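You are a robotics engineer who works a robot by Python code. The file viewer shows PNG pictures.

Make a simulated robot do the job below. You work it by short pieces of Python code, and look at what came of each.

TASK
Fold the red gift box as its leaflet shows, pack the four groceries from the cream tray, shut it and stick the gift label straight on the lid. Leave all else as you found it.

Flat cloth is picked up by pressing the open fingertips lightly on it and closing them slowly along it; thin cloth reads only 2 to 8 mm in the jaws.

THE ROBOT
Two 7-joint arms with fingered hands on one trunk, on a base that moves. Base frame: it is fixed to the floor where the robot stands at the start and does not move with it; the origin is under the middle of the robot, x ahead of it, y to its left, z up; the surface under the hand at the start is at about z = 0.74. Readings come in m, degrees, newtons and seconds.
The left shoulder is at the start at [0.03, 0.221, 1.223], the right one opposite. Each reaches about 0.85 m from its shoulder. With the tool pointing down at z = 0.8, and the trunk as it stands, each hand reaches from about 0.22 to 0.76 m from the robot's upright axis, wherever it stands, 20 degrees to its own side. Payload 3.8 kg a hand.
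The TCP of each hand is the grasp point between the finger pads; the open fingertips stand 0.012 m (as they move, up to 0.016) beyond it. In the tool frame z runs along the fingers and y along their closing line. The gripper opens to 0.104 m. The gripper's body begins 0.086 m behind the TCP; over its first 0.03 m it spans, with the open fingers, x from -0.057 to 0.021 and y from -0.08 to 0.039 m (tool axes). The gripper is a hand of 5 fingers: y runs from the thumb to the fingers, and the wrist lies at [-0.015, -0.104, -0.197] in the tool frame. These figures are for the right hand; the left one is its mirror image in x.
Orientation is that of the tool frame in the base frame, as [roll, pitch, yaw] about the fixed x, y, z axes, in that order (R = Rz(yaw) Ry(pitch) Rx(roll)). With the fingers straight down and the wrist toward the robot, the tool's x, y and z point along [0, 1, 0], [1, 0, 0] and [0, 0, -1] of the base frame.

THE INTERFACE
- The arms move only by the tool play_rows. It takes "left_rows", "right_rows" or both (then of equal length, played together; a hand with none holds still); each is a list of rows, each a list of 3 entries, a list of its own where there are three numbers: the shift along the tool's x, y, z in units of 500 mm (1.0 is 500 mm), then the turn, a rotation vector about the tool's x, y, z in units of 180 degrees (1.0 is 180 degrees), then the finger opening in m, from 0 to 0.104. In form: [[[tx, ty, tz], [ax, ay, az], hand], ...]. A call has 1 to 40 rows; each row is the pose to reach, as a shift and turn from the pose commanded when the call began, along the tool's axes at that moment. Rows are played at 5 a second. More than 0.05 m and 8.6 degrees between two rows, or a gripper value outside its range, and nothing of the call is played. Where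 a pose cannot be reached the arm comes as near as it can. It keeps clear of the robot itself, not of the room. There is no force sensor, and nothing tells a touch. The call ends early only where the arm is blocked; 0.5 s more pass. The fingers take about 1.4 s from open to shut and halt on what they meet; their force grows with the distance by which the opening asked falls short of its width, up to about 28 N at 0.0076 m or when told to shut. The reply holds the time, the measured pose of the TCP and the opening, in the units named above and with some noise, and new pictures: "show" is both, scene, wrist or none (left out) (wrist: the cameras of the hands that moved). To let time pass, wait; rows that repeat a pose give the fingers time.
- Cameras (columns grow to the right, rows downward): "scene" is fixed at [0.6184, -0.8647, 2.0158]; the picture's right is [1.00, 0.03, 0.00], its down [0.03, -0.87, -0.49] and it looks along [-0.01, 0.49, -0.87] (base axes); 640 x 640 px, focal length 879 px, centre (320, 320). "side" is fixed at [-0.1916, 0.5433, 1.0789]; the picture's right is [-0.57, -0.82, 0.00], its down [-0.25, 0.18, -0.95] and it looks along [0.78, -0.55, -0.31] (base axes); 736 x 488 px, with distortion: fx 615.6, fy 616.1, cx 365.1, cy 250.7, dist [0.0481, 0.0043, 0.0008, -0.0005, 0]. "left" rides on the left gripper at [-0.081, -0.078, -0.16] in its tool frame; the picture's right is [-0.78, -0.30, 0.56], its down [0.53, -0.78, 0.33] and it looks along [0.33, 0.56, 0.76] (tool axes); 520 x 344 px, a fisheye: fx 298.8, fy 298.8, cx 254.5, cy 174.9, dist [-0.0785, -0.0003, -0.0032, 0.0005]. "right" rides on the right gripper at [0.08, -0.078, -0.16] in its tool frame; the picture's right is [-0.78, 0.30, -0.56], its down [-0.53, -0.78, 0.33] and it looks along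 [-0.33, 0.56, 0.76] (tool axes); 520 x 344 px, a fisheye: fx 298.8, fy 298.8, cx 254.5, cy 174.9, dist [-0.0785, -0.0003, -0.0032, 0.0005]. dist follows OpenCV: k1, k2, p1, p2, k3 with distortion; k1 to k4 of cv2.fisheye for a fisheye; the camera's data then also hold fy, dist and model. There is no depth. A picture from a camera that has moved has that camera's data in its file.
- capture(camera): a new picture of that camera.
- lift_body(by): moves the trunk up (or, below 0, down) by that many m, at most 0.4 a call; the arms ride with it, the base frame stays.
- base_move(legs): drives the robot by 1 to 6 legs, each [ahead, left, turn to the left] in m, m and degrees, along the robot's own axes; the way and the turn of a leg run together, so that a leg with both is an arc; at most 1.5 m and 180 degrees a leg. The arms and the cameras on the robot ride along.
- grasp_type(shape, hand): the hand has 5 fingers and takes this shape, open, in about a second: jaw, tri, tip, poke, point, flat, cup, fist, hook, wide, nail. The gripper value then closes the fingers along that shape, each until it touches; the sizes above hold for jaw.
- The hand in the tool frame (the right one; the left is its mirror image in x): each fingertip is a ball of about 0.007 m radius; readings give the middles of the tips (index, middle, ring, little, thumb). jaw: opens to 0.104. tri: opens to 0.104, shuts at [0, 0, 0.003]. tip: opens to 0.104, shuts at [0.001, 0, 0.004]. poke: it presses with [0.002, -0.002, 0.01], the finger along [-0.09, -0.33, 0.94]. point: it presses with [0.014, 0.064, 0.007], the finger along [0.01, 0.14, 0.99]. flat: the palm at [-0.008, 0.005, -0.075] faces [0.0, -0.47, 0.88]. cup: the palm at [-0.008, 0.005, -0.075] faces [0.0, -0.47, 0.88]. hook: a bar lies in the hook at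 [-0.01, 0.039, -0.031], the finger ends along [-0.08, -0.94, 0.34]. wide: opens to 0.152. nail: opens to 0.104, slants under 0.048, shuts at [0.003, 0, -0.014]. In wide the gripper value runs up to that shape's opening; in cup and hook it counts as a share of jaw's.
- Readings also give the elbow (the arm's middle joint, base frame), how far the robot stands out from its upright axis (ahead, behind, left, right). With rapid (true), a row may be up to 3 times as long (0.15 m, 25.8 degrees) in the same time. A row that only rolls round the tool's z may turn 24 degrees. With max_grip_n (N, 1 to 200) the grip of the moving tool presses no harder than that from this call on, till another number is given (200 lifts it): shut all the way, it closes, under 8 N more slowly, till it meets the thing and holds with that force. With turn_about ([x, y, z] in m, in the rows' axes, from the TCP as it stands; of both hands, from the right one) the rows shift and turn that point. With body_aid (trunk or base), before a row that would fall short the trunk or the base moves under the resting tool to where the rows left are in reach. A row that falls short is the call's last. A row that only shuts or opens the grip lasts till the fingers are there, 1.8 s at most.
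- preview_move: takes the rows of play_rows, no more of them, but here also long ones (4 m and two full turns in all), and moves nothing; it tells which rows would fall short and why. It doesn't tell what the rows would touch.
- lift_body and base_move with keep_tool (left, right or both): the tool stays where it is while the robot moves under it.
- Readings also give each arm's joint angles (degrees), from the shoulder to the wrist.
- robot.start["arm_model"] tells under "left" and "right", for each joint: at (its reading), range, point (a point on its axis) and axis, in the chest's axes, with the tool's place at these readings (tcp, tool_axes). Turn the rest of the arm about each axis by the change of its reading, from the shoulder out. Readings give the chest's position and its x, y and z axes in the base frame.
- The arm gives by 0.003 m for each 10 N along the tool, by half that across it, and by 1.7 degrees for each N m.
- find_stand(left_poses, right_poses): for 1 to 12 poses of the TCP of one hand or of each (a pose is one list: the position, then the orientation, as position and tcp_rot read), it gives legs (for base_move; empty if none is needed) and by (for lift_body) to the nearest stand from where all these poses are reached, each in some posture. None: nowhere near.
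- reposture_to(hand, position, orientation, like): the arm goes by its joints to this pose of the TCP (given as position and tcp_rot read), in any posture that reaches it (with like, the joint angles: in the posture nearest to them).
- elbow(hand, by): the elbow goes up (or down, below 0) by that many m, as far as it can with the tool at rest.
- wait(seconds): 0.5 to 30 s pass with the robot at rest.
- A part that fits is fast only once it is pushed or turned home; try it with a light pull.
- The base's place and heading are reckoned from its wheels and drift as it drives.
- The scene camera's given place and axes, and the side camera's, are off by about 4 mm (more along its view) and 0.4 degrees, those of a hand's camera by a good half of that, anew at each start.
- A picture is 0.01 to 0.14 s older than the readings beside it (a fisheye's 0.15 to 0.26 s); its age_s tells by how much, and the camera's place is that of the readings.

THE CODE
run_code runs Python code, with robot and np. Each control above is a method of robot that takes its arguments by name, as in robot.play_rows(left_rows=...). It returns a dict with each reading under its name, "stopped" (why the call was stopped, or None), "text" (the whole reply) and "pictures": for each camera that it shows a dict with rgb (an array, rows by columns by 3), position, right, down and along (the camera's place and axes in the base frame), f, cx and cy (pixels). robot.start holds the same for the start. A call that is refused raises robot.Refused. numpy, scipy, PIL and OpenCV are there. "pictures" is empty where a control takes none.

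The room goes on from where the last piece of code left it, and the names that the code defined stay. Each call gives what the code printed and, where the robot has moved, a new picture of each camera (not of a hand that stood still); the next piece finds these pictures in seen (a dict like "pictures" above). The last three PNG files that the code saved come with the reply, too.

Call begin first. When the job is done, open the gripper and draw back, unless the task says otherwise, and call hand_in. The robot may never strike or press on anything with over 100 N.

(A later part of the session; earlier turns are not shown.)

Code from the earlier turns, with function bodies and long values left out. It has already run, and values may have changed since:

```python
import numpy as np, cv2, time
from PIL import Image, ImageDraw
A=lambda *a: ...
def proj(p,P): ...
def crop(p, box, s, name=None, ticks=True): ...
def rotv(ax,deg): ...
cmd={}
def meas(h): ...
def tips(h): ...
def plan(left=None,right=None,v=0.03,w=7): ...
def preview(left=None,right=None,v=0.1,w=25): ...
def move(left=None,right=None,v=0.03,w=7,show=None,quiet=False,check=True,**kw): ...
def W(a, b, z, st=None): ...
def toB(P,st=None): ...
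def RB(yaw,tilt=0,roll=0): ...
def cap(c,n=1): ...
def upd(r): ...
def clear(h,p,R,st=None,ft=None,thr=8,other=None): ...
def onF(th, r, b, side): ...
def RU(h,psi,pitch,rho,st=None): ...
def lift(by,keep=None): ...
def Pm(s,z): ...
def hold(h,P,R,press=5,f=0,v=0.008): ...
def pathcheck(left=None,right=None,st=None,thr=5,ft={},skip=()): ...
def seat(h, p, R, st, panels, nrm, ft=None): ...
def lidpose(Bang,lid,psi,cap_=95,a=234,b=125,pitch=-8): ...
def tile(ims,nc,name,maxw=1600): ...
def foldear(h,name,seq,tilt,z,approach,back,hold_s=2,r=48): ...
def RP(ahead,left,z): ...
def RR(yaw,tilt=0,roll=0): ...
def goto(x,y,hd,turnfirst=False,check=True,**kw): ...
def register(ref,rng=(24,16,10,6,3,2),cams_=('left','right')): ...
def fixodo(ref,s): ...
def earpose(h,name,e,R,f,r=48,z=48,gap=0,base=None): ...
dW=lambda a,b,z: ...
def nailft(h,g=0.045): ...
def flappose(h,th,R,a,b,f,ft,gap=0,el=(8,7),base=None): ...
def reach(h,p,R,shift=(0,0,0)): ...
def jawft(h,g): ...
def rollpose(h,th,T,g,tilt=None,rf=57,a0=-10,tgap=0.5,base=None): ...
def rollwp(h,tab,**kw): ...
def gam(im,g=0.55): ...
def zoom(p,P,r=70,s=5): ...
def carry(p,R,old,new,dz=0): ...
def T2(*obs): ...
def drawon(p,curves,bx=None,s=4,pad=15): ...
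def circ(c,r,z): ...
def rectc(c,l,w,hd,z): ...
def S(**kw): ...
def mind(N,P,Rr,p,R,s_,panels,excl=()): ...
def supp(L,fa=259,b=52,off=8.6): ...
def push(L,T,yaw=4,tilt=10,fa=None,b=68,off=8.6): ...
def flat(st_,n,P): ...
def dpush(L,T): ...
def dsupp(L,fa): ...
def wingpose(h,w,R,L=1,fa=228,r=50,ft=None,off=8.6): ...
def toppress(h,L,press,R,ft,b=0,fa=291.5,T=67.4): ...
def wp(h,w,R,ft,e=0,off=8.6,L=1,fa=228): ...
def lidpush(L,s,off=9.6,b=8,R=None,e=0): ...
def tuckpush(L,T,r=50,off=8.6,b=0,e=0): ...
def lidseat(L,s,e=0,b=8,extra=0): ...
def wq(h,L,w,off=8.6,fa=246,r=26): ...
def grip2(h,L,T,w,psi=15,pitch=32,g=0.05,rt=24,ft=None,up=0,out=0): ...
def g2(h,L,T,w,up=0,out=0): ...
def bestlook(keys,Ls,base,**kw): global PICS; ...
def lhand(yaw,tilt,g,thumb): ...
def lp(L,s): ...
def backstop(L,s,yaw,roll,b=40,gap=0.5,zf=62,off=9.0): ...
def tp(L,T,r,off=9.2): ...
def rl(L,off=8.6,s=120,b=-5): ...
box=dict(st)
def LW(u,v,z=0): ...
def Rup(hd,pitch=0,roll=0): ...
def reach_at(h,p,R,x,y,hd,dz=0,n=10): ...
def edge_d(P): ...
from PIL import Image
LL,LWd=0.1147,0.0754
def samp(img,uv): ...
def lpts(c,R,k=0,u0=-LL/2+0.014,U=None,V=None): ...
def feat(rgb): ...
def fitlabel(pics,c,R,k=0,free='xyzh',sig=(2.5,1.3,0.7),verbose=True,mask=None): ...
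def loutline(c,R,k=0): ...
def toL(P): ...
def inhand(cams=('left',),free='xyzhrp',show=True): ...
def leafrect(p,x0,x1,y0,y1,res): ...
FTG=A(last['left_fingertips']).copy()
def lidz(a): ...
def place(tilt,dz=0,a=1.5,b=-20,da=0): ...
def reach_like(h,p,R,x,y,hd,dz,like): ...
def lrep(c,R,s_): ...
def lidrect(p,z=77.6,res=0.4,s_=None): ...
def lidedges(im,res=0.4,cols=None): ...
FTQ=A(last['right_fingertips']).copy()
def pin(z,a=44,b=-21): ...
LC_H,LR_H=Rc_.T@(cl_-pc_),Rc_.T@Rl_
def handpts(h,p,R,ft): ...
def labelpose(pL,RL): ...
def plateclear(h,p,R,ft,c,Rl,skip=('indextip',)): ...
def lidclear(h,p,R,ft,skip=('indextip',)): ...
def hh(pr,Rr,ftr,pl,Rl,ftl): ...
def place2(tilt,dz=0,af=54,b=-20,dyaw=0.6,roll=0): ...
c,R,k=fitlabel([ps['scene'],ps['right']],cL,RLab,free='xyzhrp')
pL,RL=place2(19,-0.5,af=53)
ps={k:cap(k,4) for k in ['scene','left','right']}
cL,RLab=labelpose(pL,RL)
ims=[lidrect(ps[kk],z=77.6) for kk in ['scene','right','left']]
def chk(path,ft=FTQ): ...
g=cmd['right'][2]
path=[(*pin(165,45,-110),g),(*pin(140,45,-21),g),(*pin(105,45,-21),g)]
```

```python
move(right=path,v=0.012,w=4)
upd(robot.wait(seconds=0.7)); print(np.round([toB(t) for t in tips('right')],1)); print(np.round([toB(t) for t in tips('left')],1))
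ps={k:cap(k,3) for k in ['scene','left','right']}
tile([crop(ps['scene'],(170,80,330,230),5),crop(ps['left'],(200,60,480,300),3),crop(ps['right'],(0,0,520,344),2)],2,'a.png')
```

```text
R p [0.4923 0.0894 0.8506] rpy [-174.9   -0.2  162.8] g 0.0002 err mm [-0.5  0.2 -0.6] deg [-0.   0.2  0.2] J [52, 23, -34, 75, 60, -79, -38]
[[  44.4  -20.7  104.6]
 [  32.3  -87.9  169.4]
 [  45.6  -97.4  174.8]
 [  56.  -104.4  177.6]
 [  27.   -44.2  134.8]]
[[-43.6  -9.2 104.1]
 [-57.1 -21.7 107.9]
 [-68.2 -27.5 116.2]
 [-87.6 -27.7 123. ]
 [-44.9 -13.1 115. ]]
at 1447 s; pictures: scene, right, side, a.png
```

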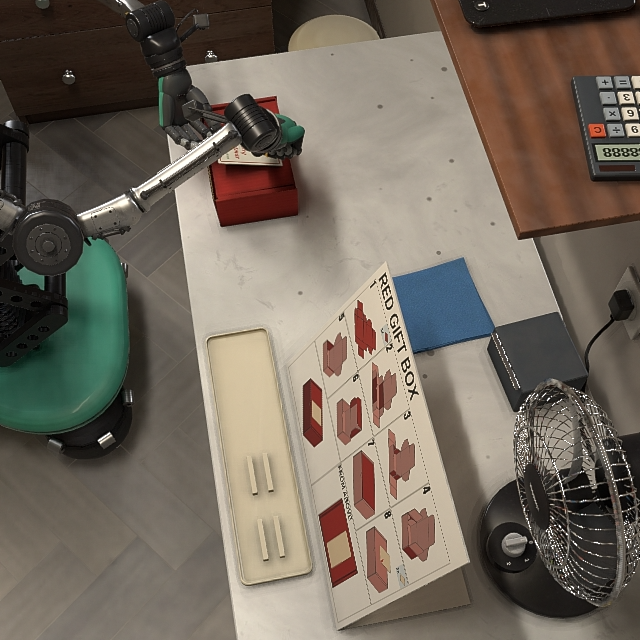

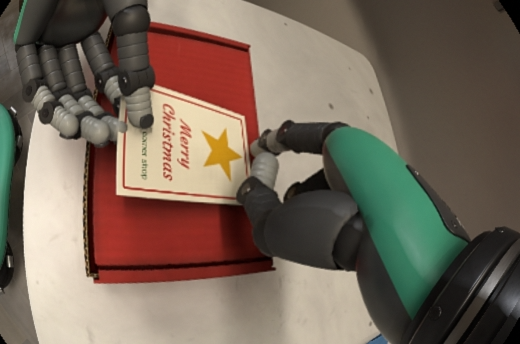

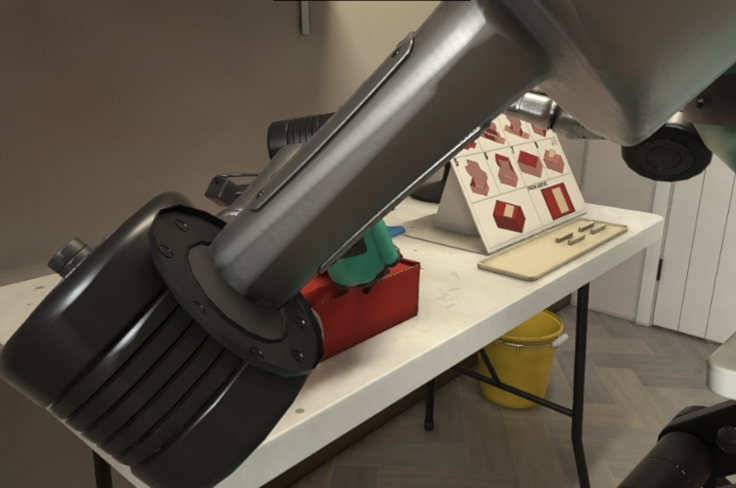

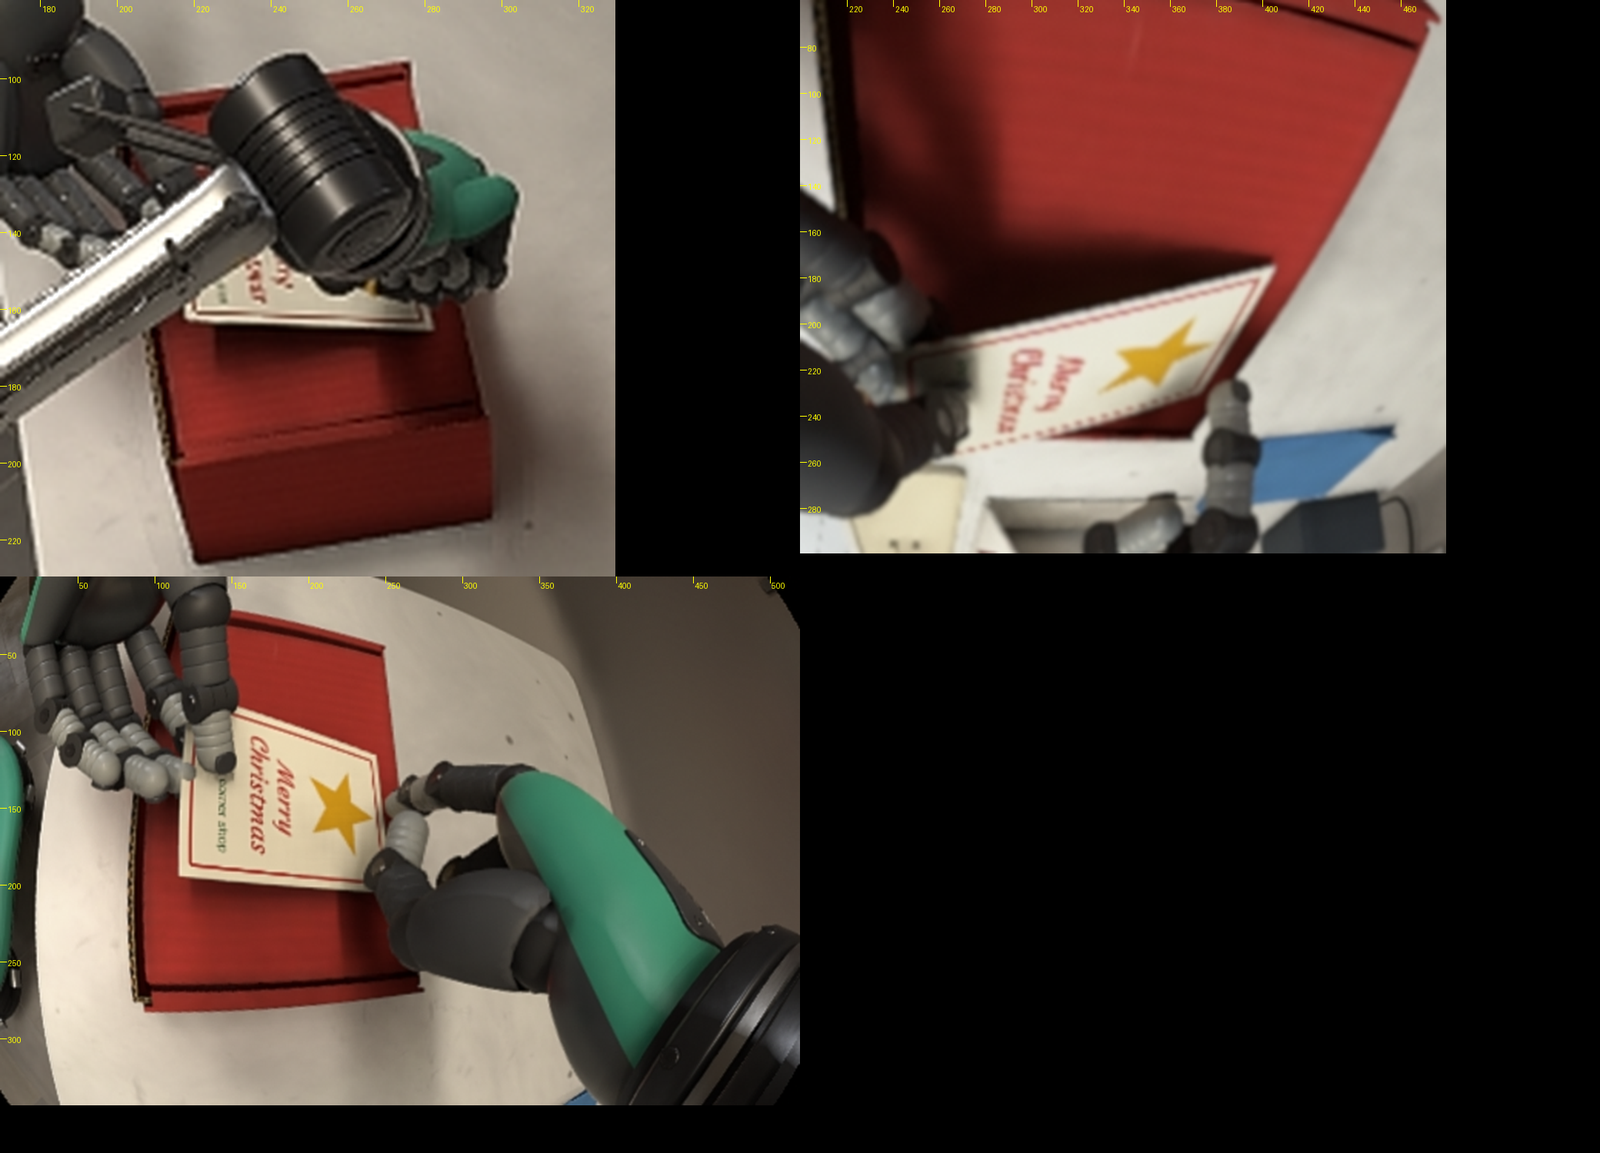

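```python
pR=cap('right',8); pLc=cap('left',8)
def marks(p,pts,bx,s):
    im=crop(p,bx,s); d=ImageDraw.Draw(im)
    for i,uv in enumerate(proj(p,A(pts))):
        x,y=(uv-A(bx[0],bx[1])+.5)*s; d.ellipse([x-3,y-3,x+3,y+3],outline=(0,255,255)); d.text((x+4,y),str(i),fill=(0,255,255))
    return im
T_=list(tips('left'))+[tips('right')[0]]
tile([marks(pR,T_,(50,60,170,170),7),marks(pLc,T_,(200,170,300,270),7)],2,'a.png')
```

```text
at 1447 s; pictures: a.png
```

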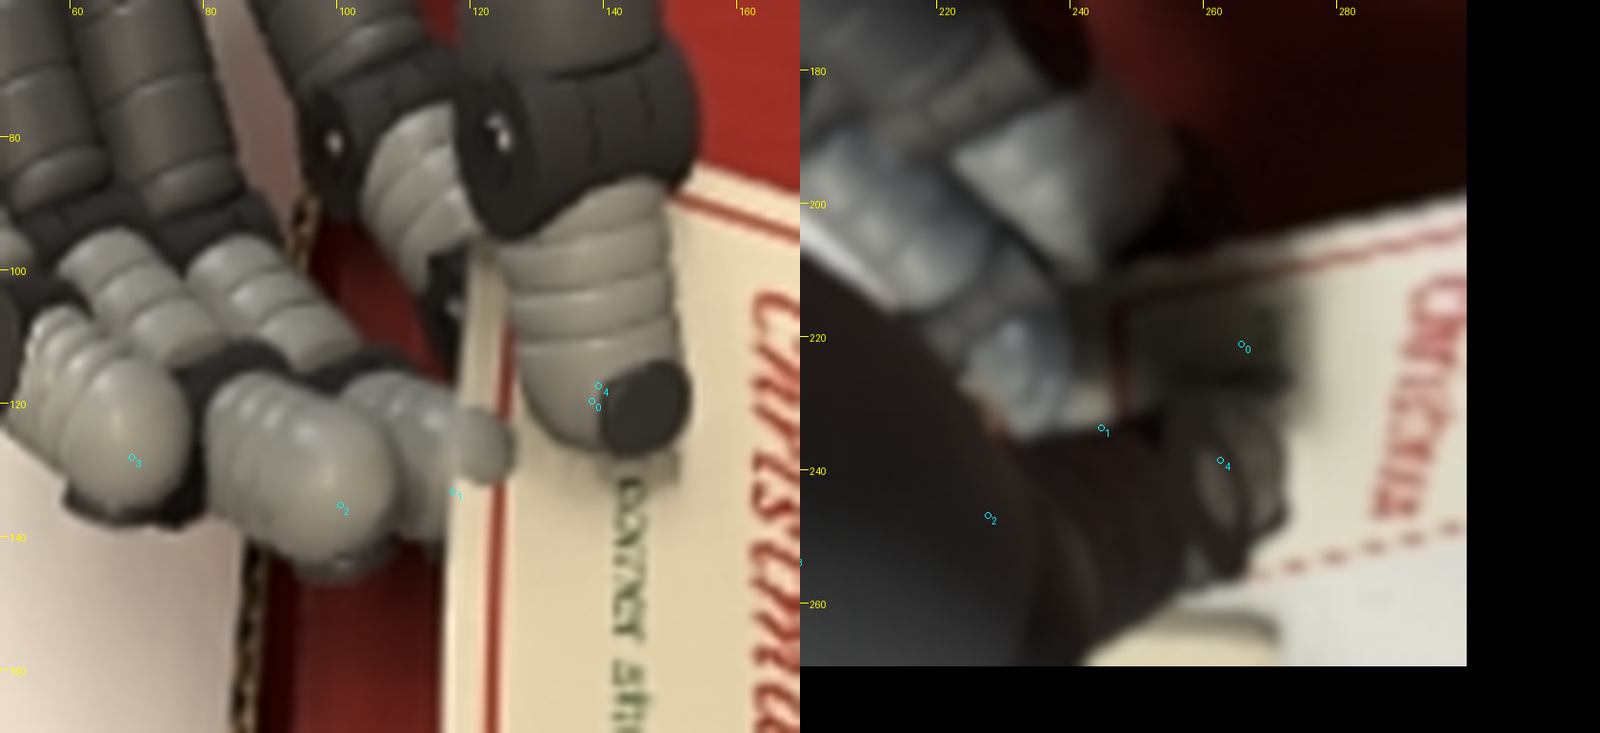

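```python
for z in [94,90,88,86.5]:
    move(right=[(*pin(z,43,-21),g)],v=0.003 if z>92 else 0.001,quiet=True); upd(robot.wait(seconds=0.5))
    print(z,np.round(toB(tips('right')[0]),1),np.round((meas('right')[0]-cmd['right'][0])*1000,1))
ps={k:cap(k,3) for k in ['left','right']}
for kk in ps:
    c1,R1,_=fitlabel([ps[kk]],cL,RLab,free='xyh'); lrep(c1,R1,box)
tile([crop(ps['left'],(300,140,440,280),5),crop(ps['right'],(90,40,330,240),4)],2,'a.png')
```

```text
94 [ 42.5 -21.3  94.6] [-0.2 -0.4  0.7]
90 [ 41.6 -20.9  92.4] [-1.2 -0.2  2.5]
88 [ 42.1 -20.5  88.6] [-0.8  0.3  0.7]
86.5 [ 42.9 -21.5  86.6] [ 0.2 -0.5  0.1]
label c [0.4512 0.1399 0.8361] rpy [-0.3 19.  12.5] k 0 rms 0.271 [5654]
 far corners [[51.2, 14.3, 76.7], [51.1, -61.1, 77.0]] centre [ -3.1 -23.3  95.6] rpy [-0.3 19.  -0.2]
label c [0.4514 0.1418 0.8361] rpy [-0.1 19.  13. ] k 0 rms 0.258 [6051]
 far corners [[51.5, 16.6, 76.8], [52.0, -58.8, 76.9]] centre [ -2.5 -21.5  95.6] rpy [-0.1 19.   0.4]
at 1453 s; pictures: scene, right, side, a.png
```

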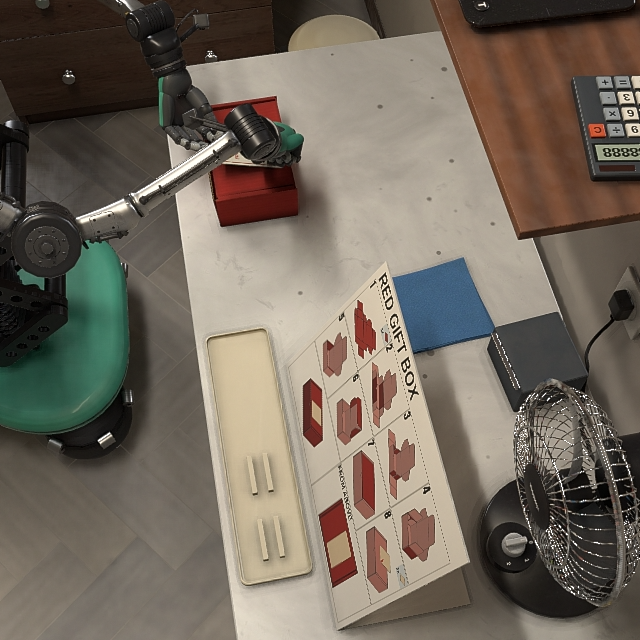

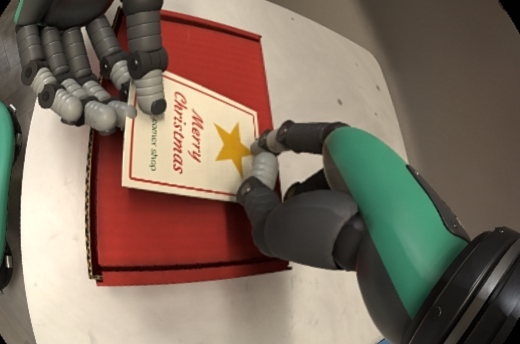

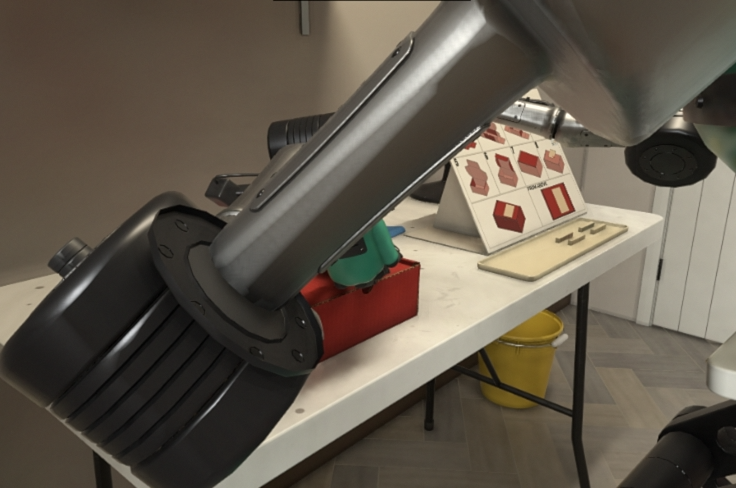

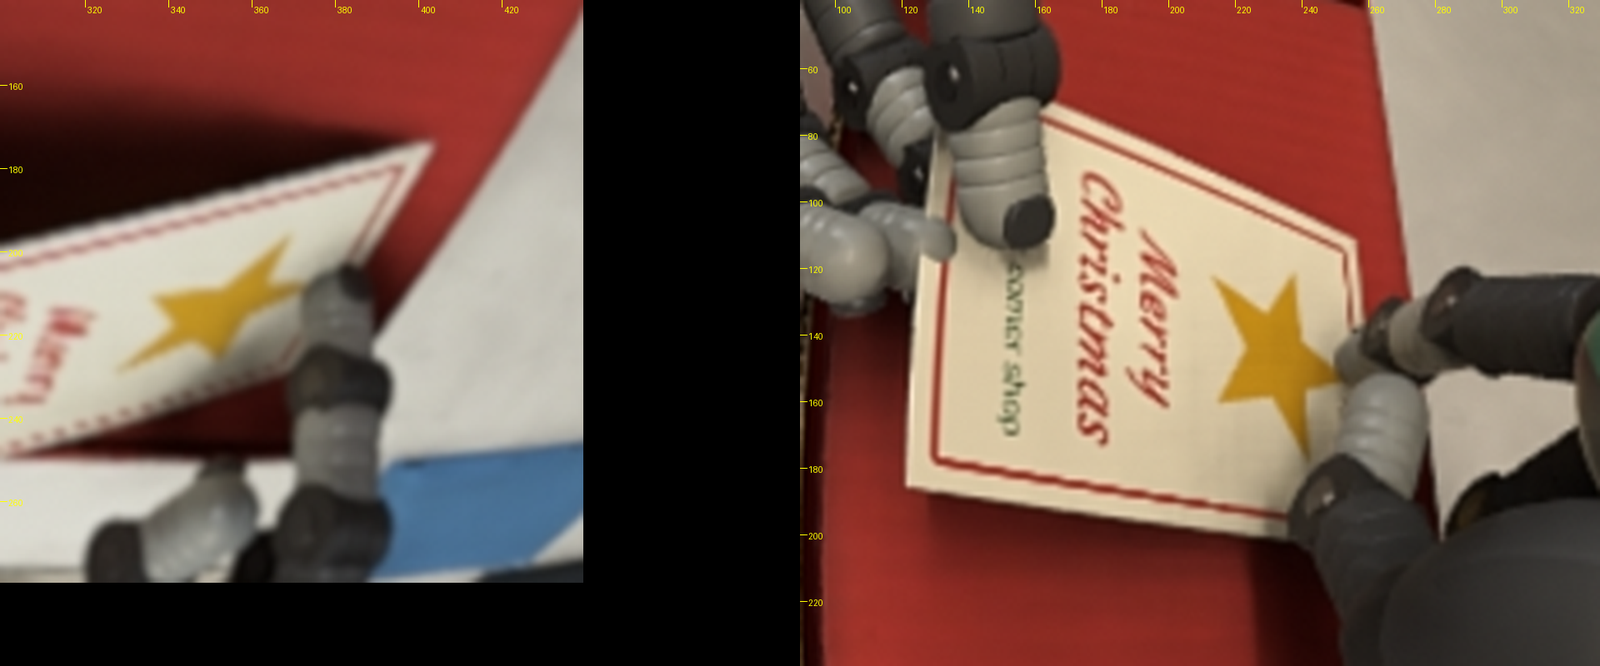

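```python
def avgerr(h,n=4):
    e=[];t=[]
    for i in range(n):
        upd(robot.wait(seconds=0.5)); e.append(meas(h)[0]-cmd[h][0]); t.append(toB(tips(h)[0]))
    return np.round(np.mean(e,0)*1000,1),np.round(np.mean(t,0),1)
print(avgerr('right'))
move(right=[(*pin(84.5,43,-21),g)],v=0.001,quiet=True); print(avgerr('right'))
ps={k:cap(k,3) for k in ['left','right']}
for kk in ps:
    c1,R1,_=fitlabel([ps[kk]],cL,RLab,free='xyh'); lrep(c1,R1,box)
tile([crop(ps['left'],(300,140,440,280),5),crop(ps['right'],(90,40,330,240),4)],2,'a.png')
```

```text
(array([ 0.2, -0.5,  0. ]), array([ 42.8, -21.4,  86.9]))
(array([-1.1,  0.2, -0. ]), array([ 42.5, -19.9,  85.4]))
label c [0.4511 0.14   0.8361] rpy [-0.3 19.  12.4] k 0 rms 0.265 [5613]
 far corners [[51.1, 14.3, 76.7], [50.9, -61.1, 77.1]] centre [ -3.2 -23.1  95.6] rpy [-0.3 19.  -0.2]
label c [0.4508 0.1408 0.8361] rpy [-0.1 19.  13.1] k 0 rms 0.269 [6032]
 far corners [[50.6, 15.8, 76.8], [51.2, -59.6, 76.9]] centre [ -3.3 -22.3  95.6] rpy [-0.1 19.   0.4]
at 1458 s; pictures: scene, right, side, a.png
```

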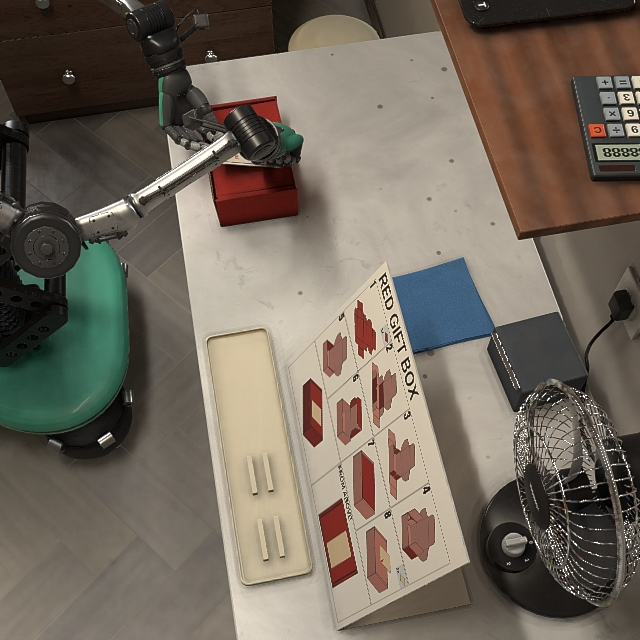

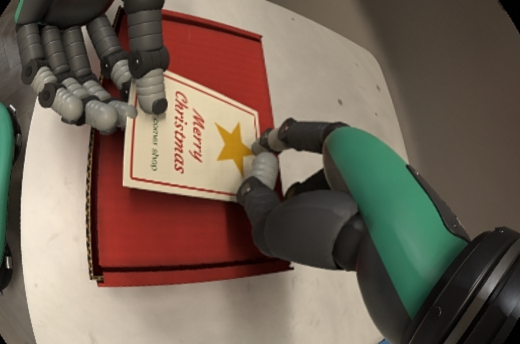

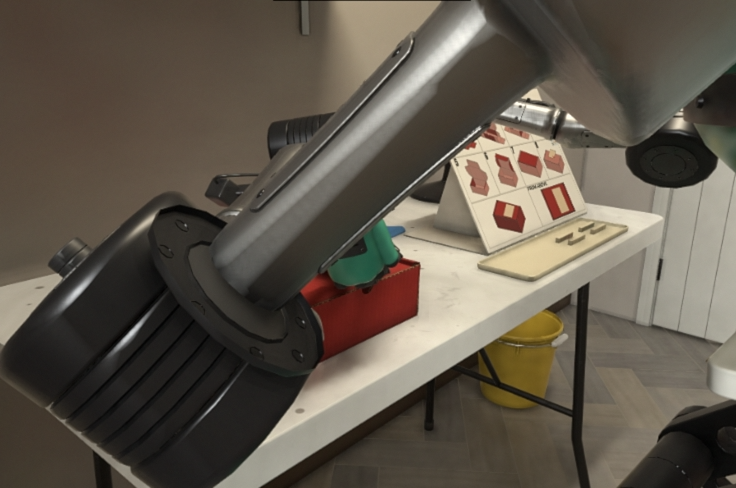

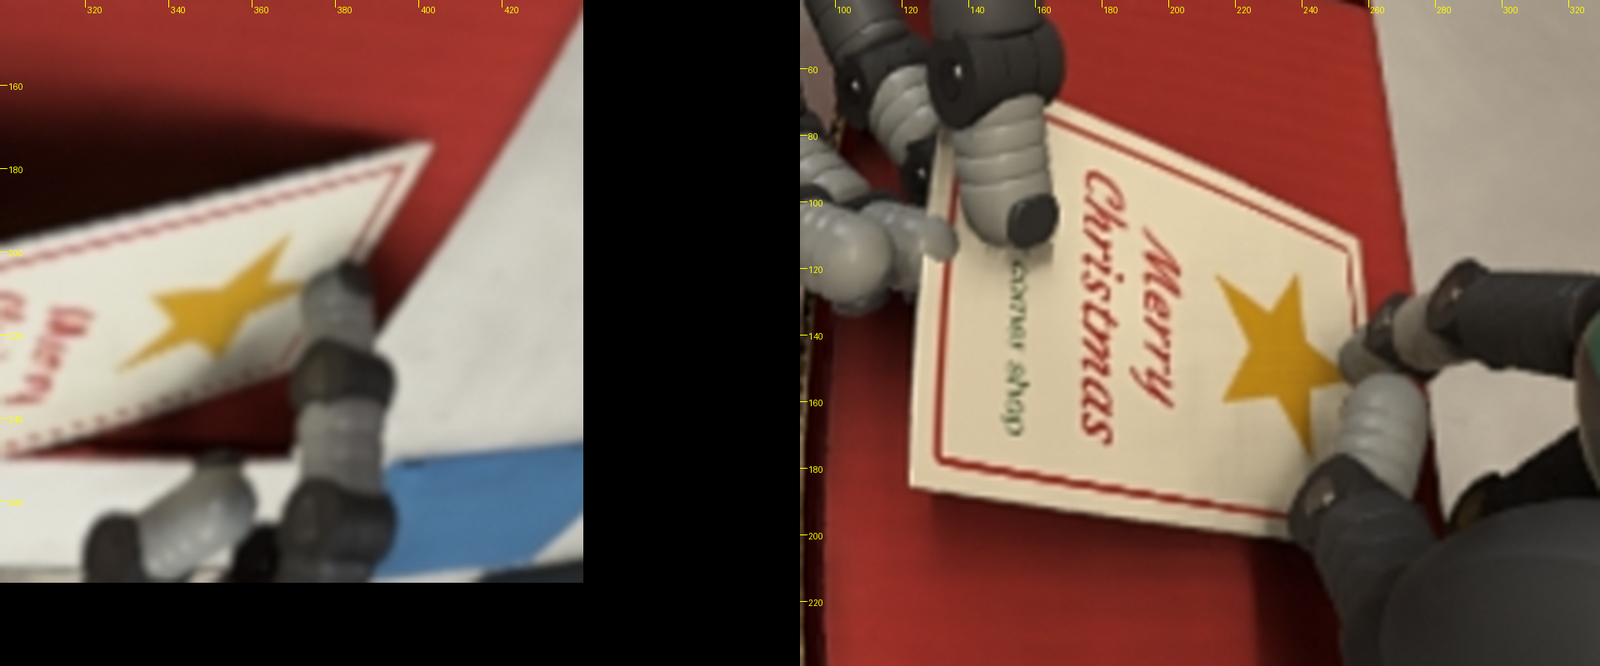

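```python
pL,RL,_=cmd['left']
move(left=[(pL,RL,0.004),(pL+A(0,0,0.001),RL,0.007),(pL+A(0,0,0.002),RL,0.010)],v=0.001)
print(avgerr('right',2)); print(np.round([toB(t) for t in tips('left')],1))
ps={k:cap(k,3) for k in ['left','right']}
c,R,k=fitlabel([ps['left'],ps['right']],cL,RLab,free='xyzhrp'); lrep(c,R,box)
tile([crop(ps['left'],(200,120,440,290),3),crop(ps['right'],(60,20,330,240),3)],2,'a.png')
```

```text
L p [0.4048 0.1427 0.8545] rpy [-105.2  -15.2 -128.7] g 0.0079 err mm [0.9 0.5 0.6] deg [-0.1  0.1 -0.2] J [43, 29, -55, 103, -124, 61, 9]
(array([-0.9,  0.2,  0. ]), array([ 42.6, -20.5,  85.2]))
[[-44.8  -8.2 101.1]
 [-58.5 -19.2 105.9]
 [-70.2 -26.3 114.7]
 [-89.2 -26.1 120.9]
 [-41.6 -13.5 123.3]]
label c [0.4503 0.1408 0.8354] rpy [ 0.4 18.4 13.1] k 0 rms 0.245 [5548, 5952]
 far corners [[50.5, 15.9, 77.0], [50.9, -59.5, 76.6]] centre [ -3.8 -22.2  94.9] rpy [ 0.4 18.4  0.4]
at 1460 s; pictures: scene, right, left, side, a.png
```

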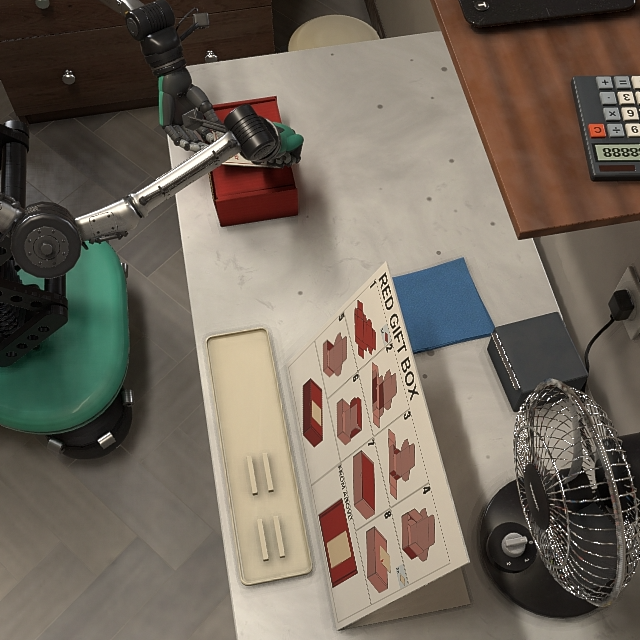

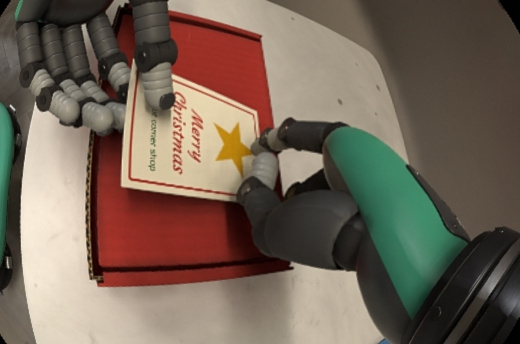

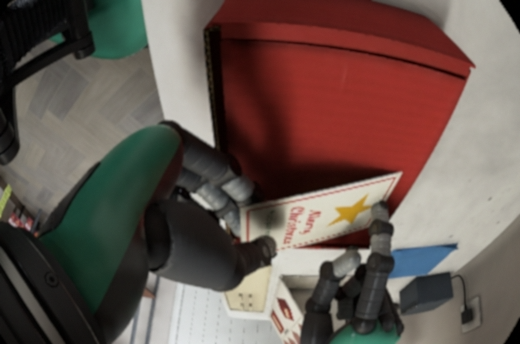

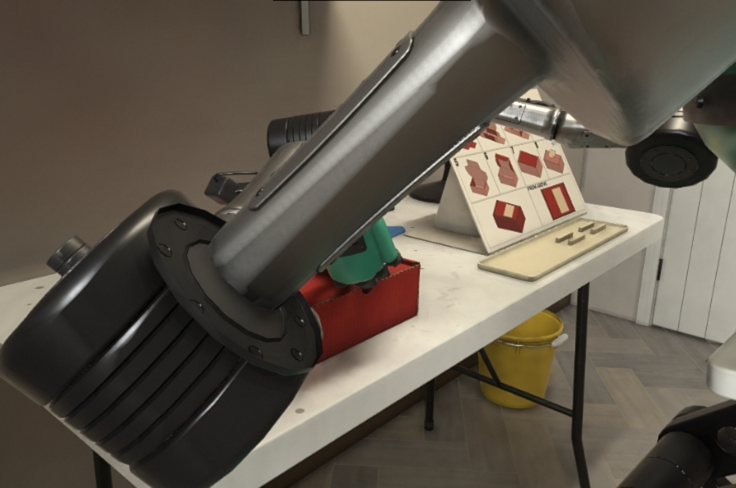

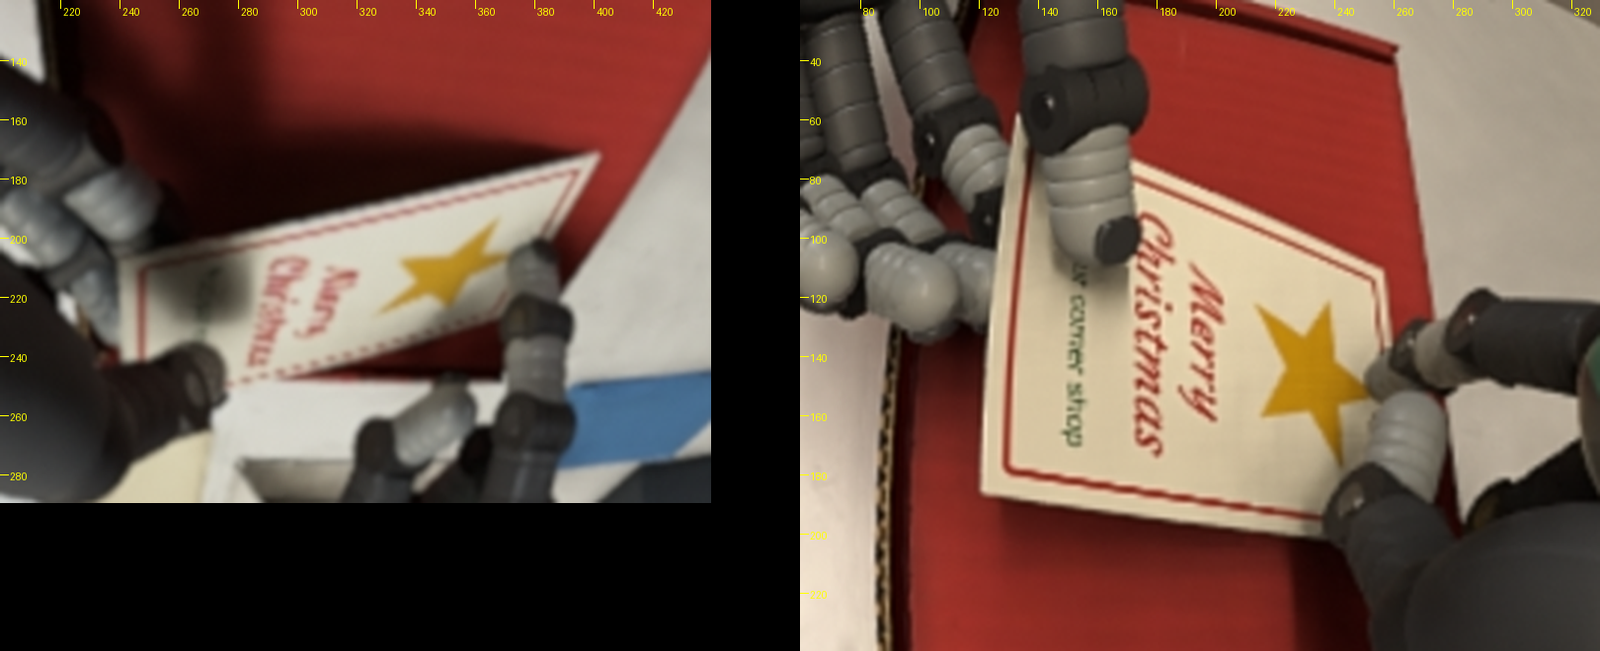

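```python
pL,RL,gL=cmd['left']
ftl=(A(tips('left'))-meas('left')[0])@meas('left')[1]
for da,dz in [(0,0),(-10,-1),(-20,-3),(-30,-5),(-45,-6)]:
    p_=pL+dW(da,0,dz); print(da,dz,np.round(toB(p_),1),lidclear('left',p_,RL,ftl,skip=()),clear('left',p_,RL,box,ftl,15))
print(preview(left=[(pL+dW(-45,0,-6),RL,gL)],v=0.01)['text'][:200])
```

```text
0 0 [-48.8 -10.6 113.4] (np.float64(6.4), np.str_('middle2')) F:index1+8,index2+9,middle2+9 | lid:index1+11,index2+11,indextip+12 | T:index1+11,index2+11,indextip+13
-10 -1 [-58.8 -10.6 112.4] (np.float64(6.0), np.str_('index1')) F:index1+8,index2+8,middle2+10 | lid:index2+10,indextip+11,index1+15 | T:index2+10,indextip+11,index1+15
-20 -3 [-68.8 -10.6 110.4] (np.float64(4.3), np.str_('index2')) F:index2+7,indextip+9,index1+12 | lid:index2+12,indextip+13 | T:index2+12,indextip+13
-30 -5 [-78.8 -10.6 108.4] (np.float64(6.2), np.str_('index2')) F:index2+10,indextip+11
-45 -6 [-93.8 -10.6 107.4] (np.float64(15.1), np.str_('indextip')) 
every row is in reach
left fingertips at the last pose, as now bent (base frame): [[0.361, 0.139, 0.835], [0.351, 0.125, 0.839], [0.34, 0.116, 0.848], [0.321, 0.111, 0.854], [0.364, 0.135, 0.857]]
at 1460 s; pictures: scene, side
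```

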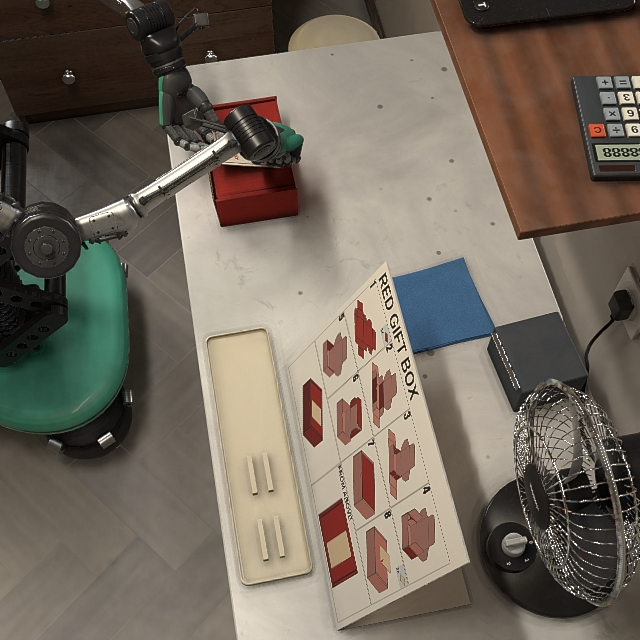

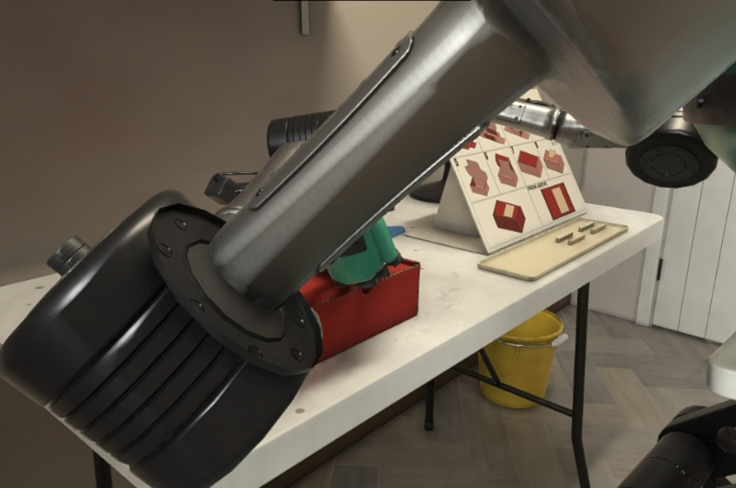

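```python
pL0=pL.copy()
move(right=[(*pin(83.5,43,-21),g)],v=0.001,quiet=True)
move(left=[(pL0+dW(-12,0,-1),RL,gL)],v=0.001)
upd(robot.wait(seconds=0.7))
ps={k:cap(k,3) for k in ['left','right']}
c,R,k=fitlabel([ps['left'],ps['right']],c,R,free='xyzhrp'); lrep(c,R,box)
tile([crop(ps['left'],(200,120,460,290),3),crop(ps['right'],(60,20,330,240),3)],2,'a.png')
```

```text
L p [0.3923 0.1408 0.8523] rpy [-105.2  -15.2 -128.7] g 0.0076 err mm [ 0.1  1.2 -0.6] deg [-0.1  0.1 -0.2] J [42, 30, -55, 105, -126, 61, 11]
label c [0.4496 0.1405 0.8346] rpy [-0.4 15.6 13.1] k 0 rms 0.383 [6222, 6242]
 far corners [[50.3, 15.8, 78.4], [51.1, -59.6, 78.9]] centre [ -4.5 -22.3  94.1] rpy [-0.4 15.6  0.5]
at 1464 s; pictures: scene, right, left, side, a.png
```

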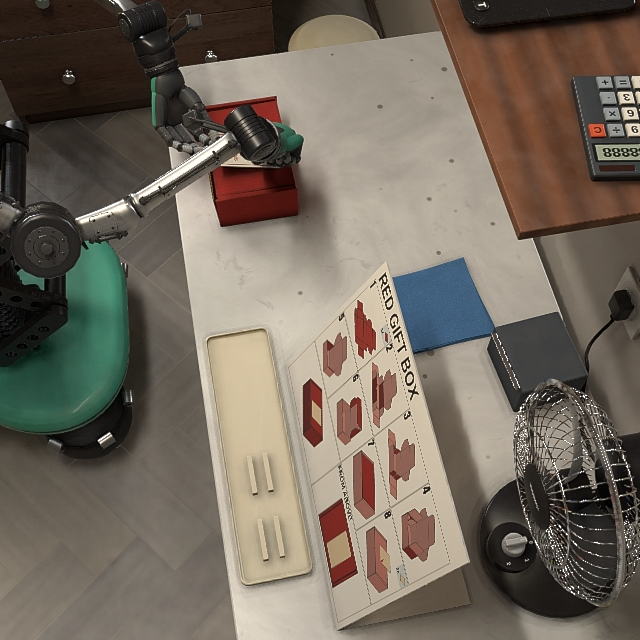

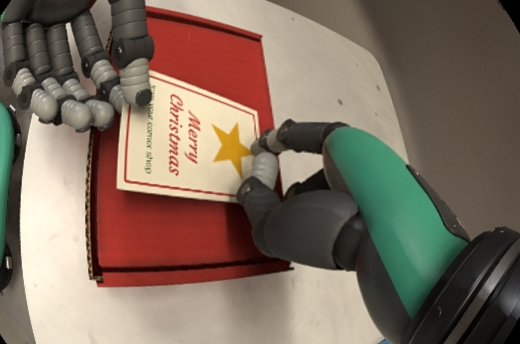

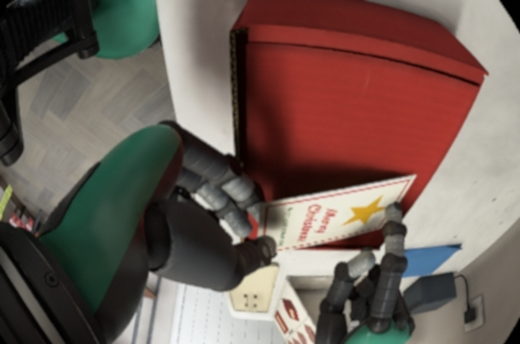

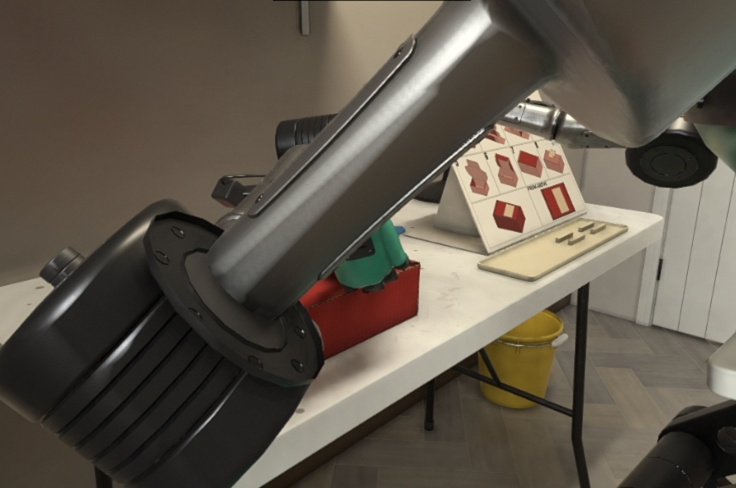

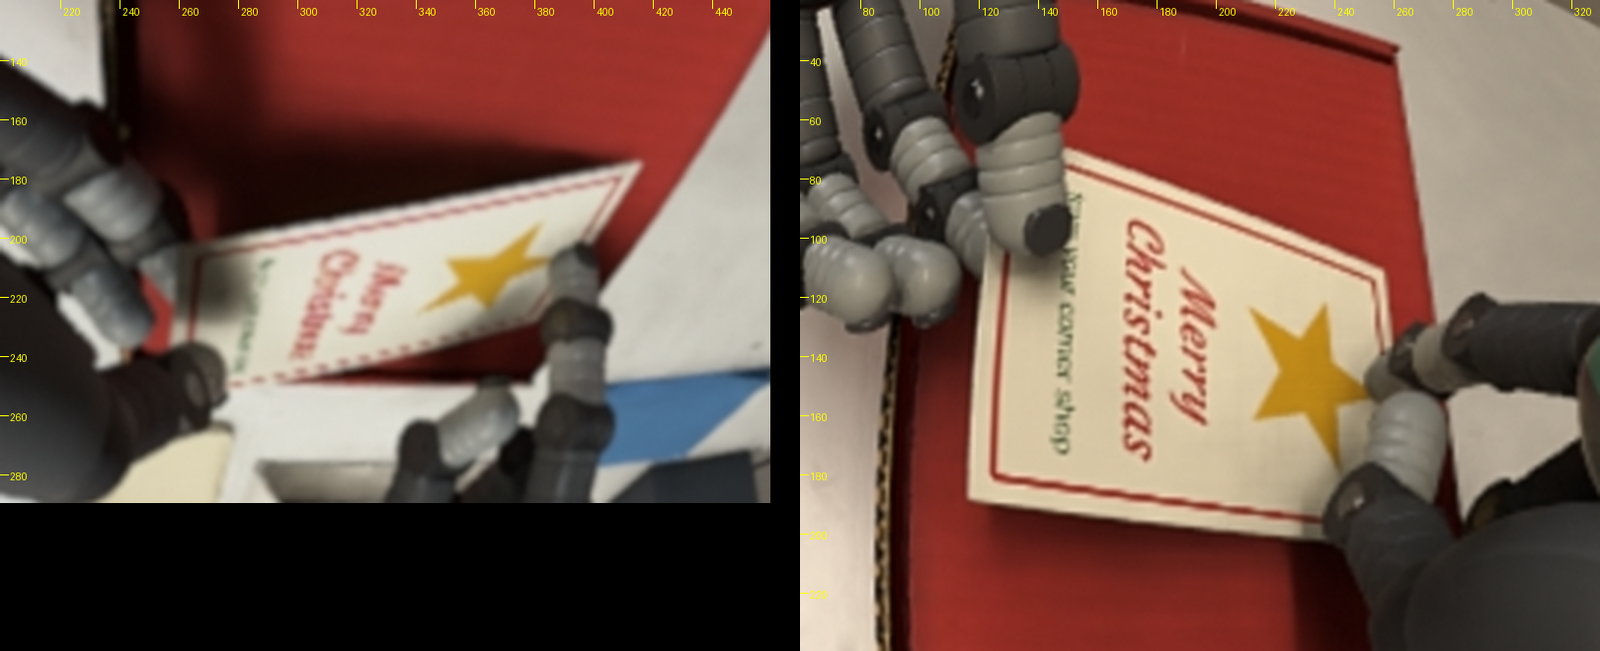

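```python
move(left=[(pL0+dW(-20,0,-2),RL,gL),(pL0+dW(-32,0,-3),RL,gL)],v=0.001)
move(left=[(pL0+dW(-48,0,-3),RL,gL)],v=0.003)
upd(robot.wait(seconds=0.7))
ps={k:cap(k,3) for k in ['left','right']}
cf=W(-6,-22,76.5); Rf=rotv([0,0,1],box['yaw']+0.5)@rotv([0,1,0],-1.3)
c,R,k=fitlabel([ps['left'],ps['right']],cf,Rf,free='xyzhrp'); lrep(c,R,box)
tile([drawon(ps['left'],[loutline(c,R)],(220,60,520,290),3),drawon(ps['right'],[loutline(c,R)],(40,20,330,300),3)],2,'a.png')
```

```text
L p [0.3739 0.1367 0.8511] rpy [-105.2  -15.2 -128.7] g 0.0105 err mm [1.2 1.4 0.2] deg [-0.1  0.1 -0.2] J [40, 31, -56, 109, -128, 61, 13]
L p [0.3575 0.1324 0.8518] rpy [-105.2  -15.2 -128.6] g 0.0105 err mm [0.5 0.6 0.9] deg [-0.1  0.1 -0.1] J [38, 33, -56, 112, -130, 61, 15]
label c [0.4487 0.141  0.8163] rpy [ 0.4 -2.2 13.1] k 0 rms 0.265 [7351, 7108]
 far corners [[51.7, 16.4, 78.3], [52.2, -59.0, 77.7]] centre [ -5.4 -21.7  75.8] rpy [ 0.4 -2.2  0.4]
at 1471 s; pictures: scene, right, left, side, a.png
```

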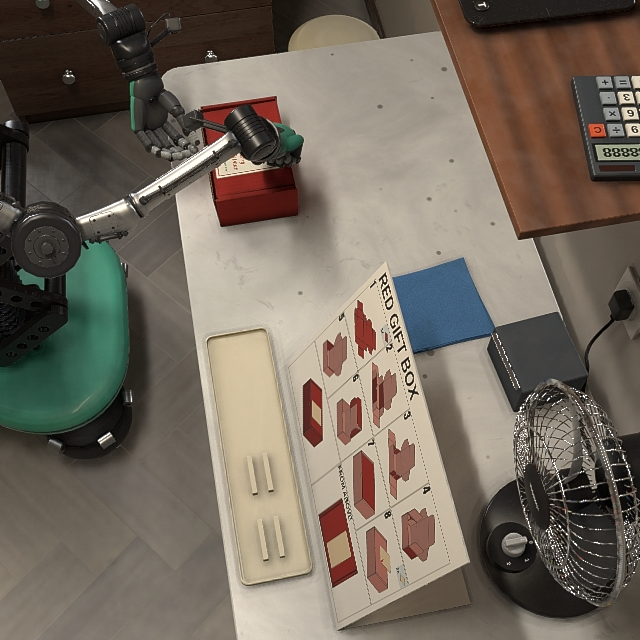

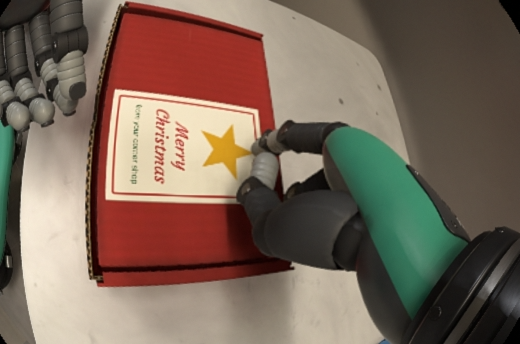

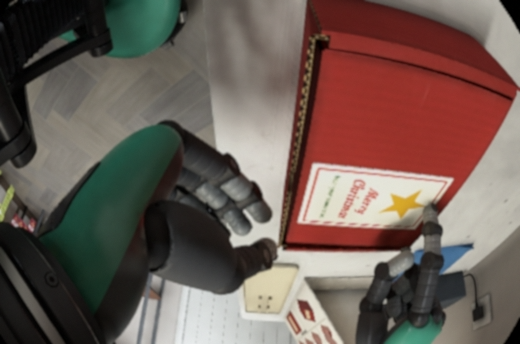

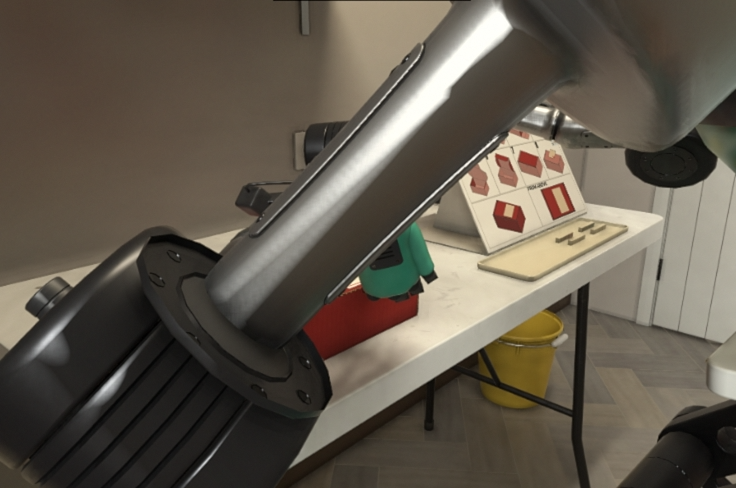

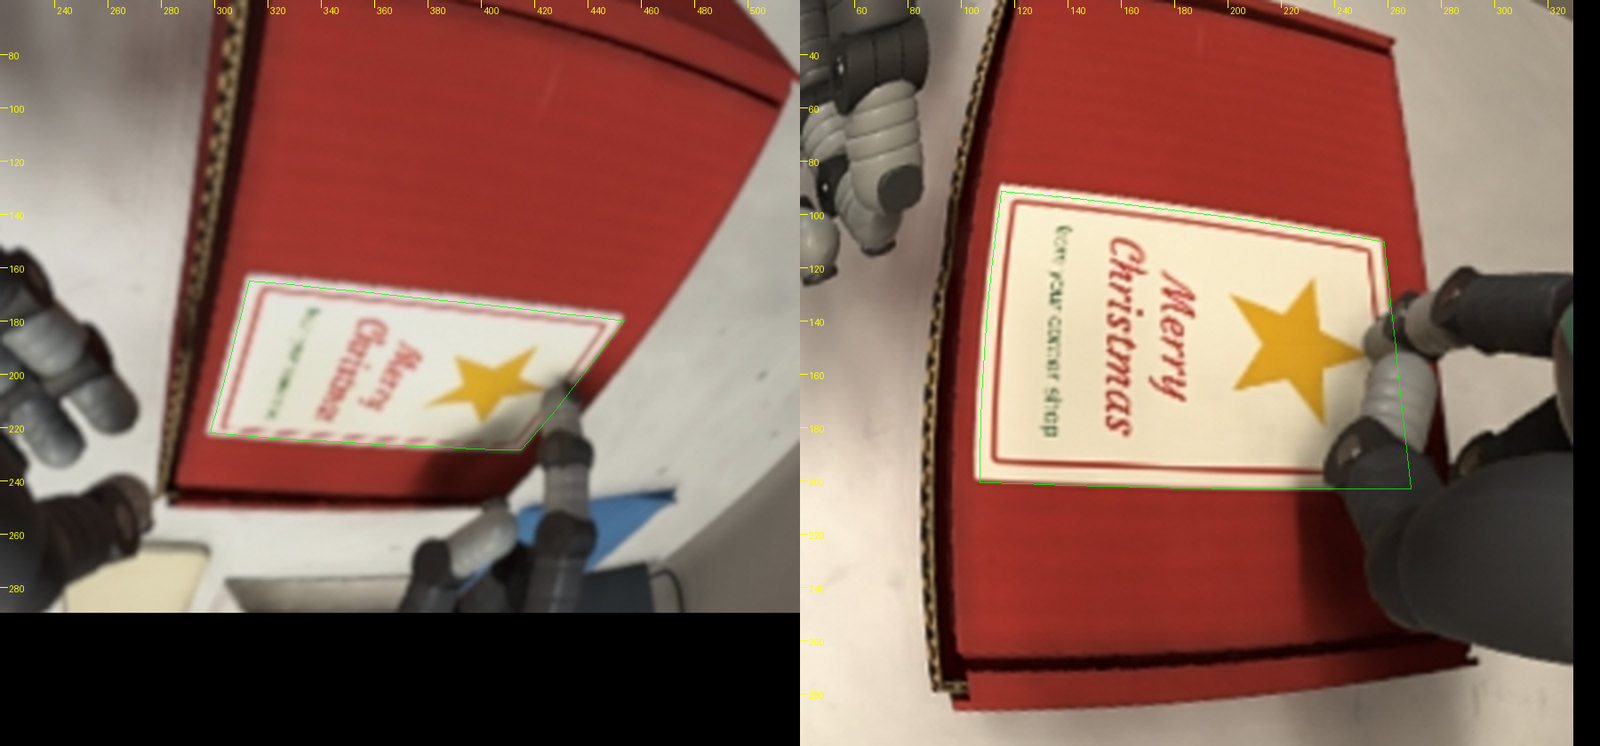

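```python
for z in [81,79]:
    move(right=[(*pin(z,43,-21),g)],v=0.001,quiet=True); print(z,avgerr('right',2))
move(right=[(*pin(86,43,-21),g)],v=0.001,quiet=True)
move(right=[(*pin(105,43,-21),g)],v=0.004,quiet=True)
upd(robot.wait(seconds=0.7))
ps={k:cap(k,4) for k in ['left','right']}
c,R,k=fitlabel([ps['left'],ps['right']],c,R,free='xyzhrp'); lrep(c,R,box)
ims=[lidrect(ps[kk],z=76.5) for kk in ['right','left']]
tile([Image.fromarray(i) for i in ims],2,'a.png')
```

```text
81 (array([-1. ,  0.4,  1.8]), array([ 42. , -20.3,  84.1]))
79 (array([-0.7,  1. ,  4. ]), array([ 42.7, -19.7,  83.9]))
label c [0.4478 0.1419 0.817 ] rpy [ 0.2 -1.9 13. ] k 0 rms 0.273 [7784, 7554]
 far corners [[51.1, 17.4, 78.5], [51.5, -58.0, 78.3]] centre [ -6.  -20.6  76.5] rpy [ 0.2 -1.9  0.3]
at 1479 s; pictures: scene, right, side, a.png
```

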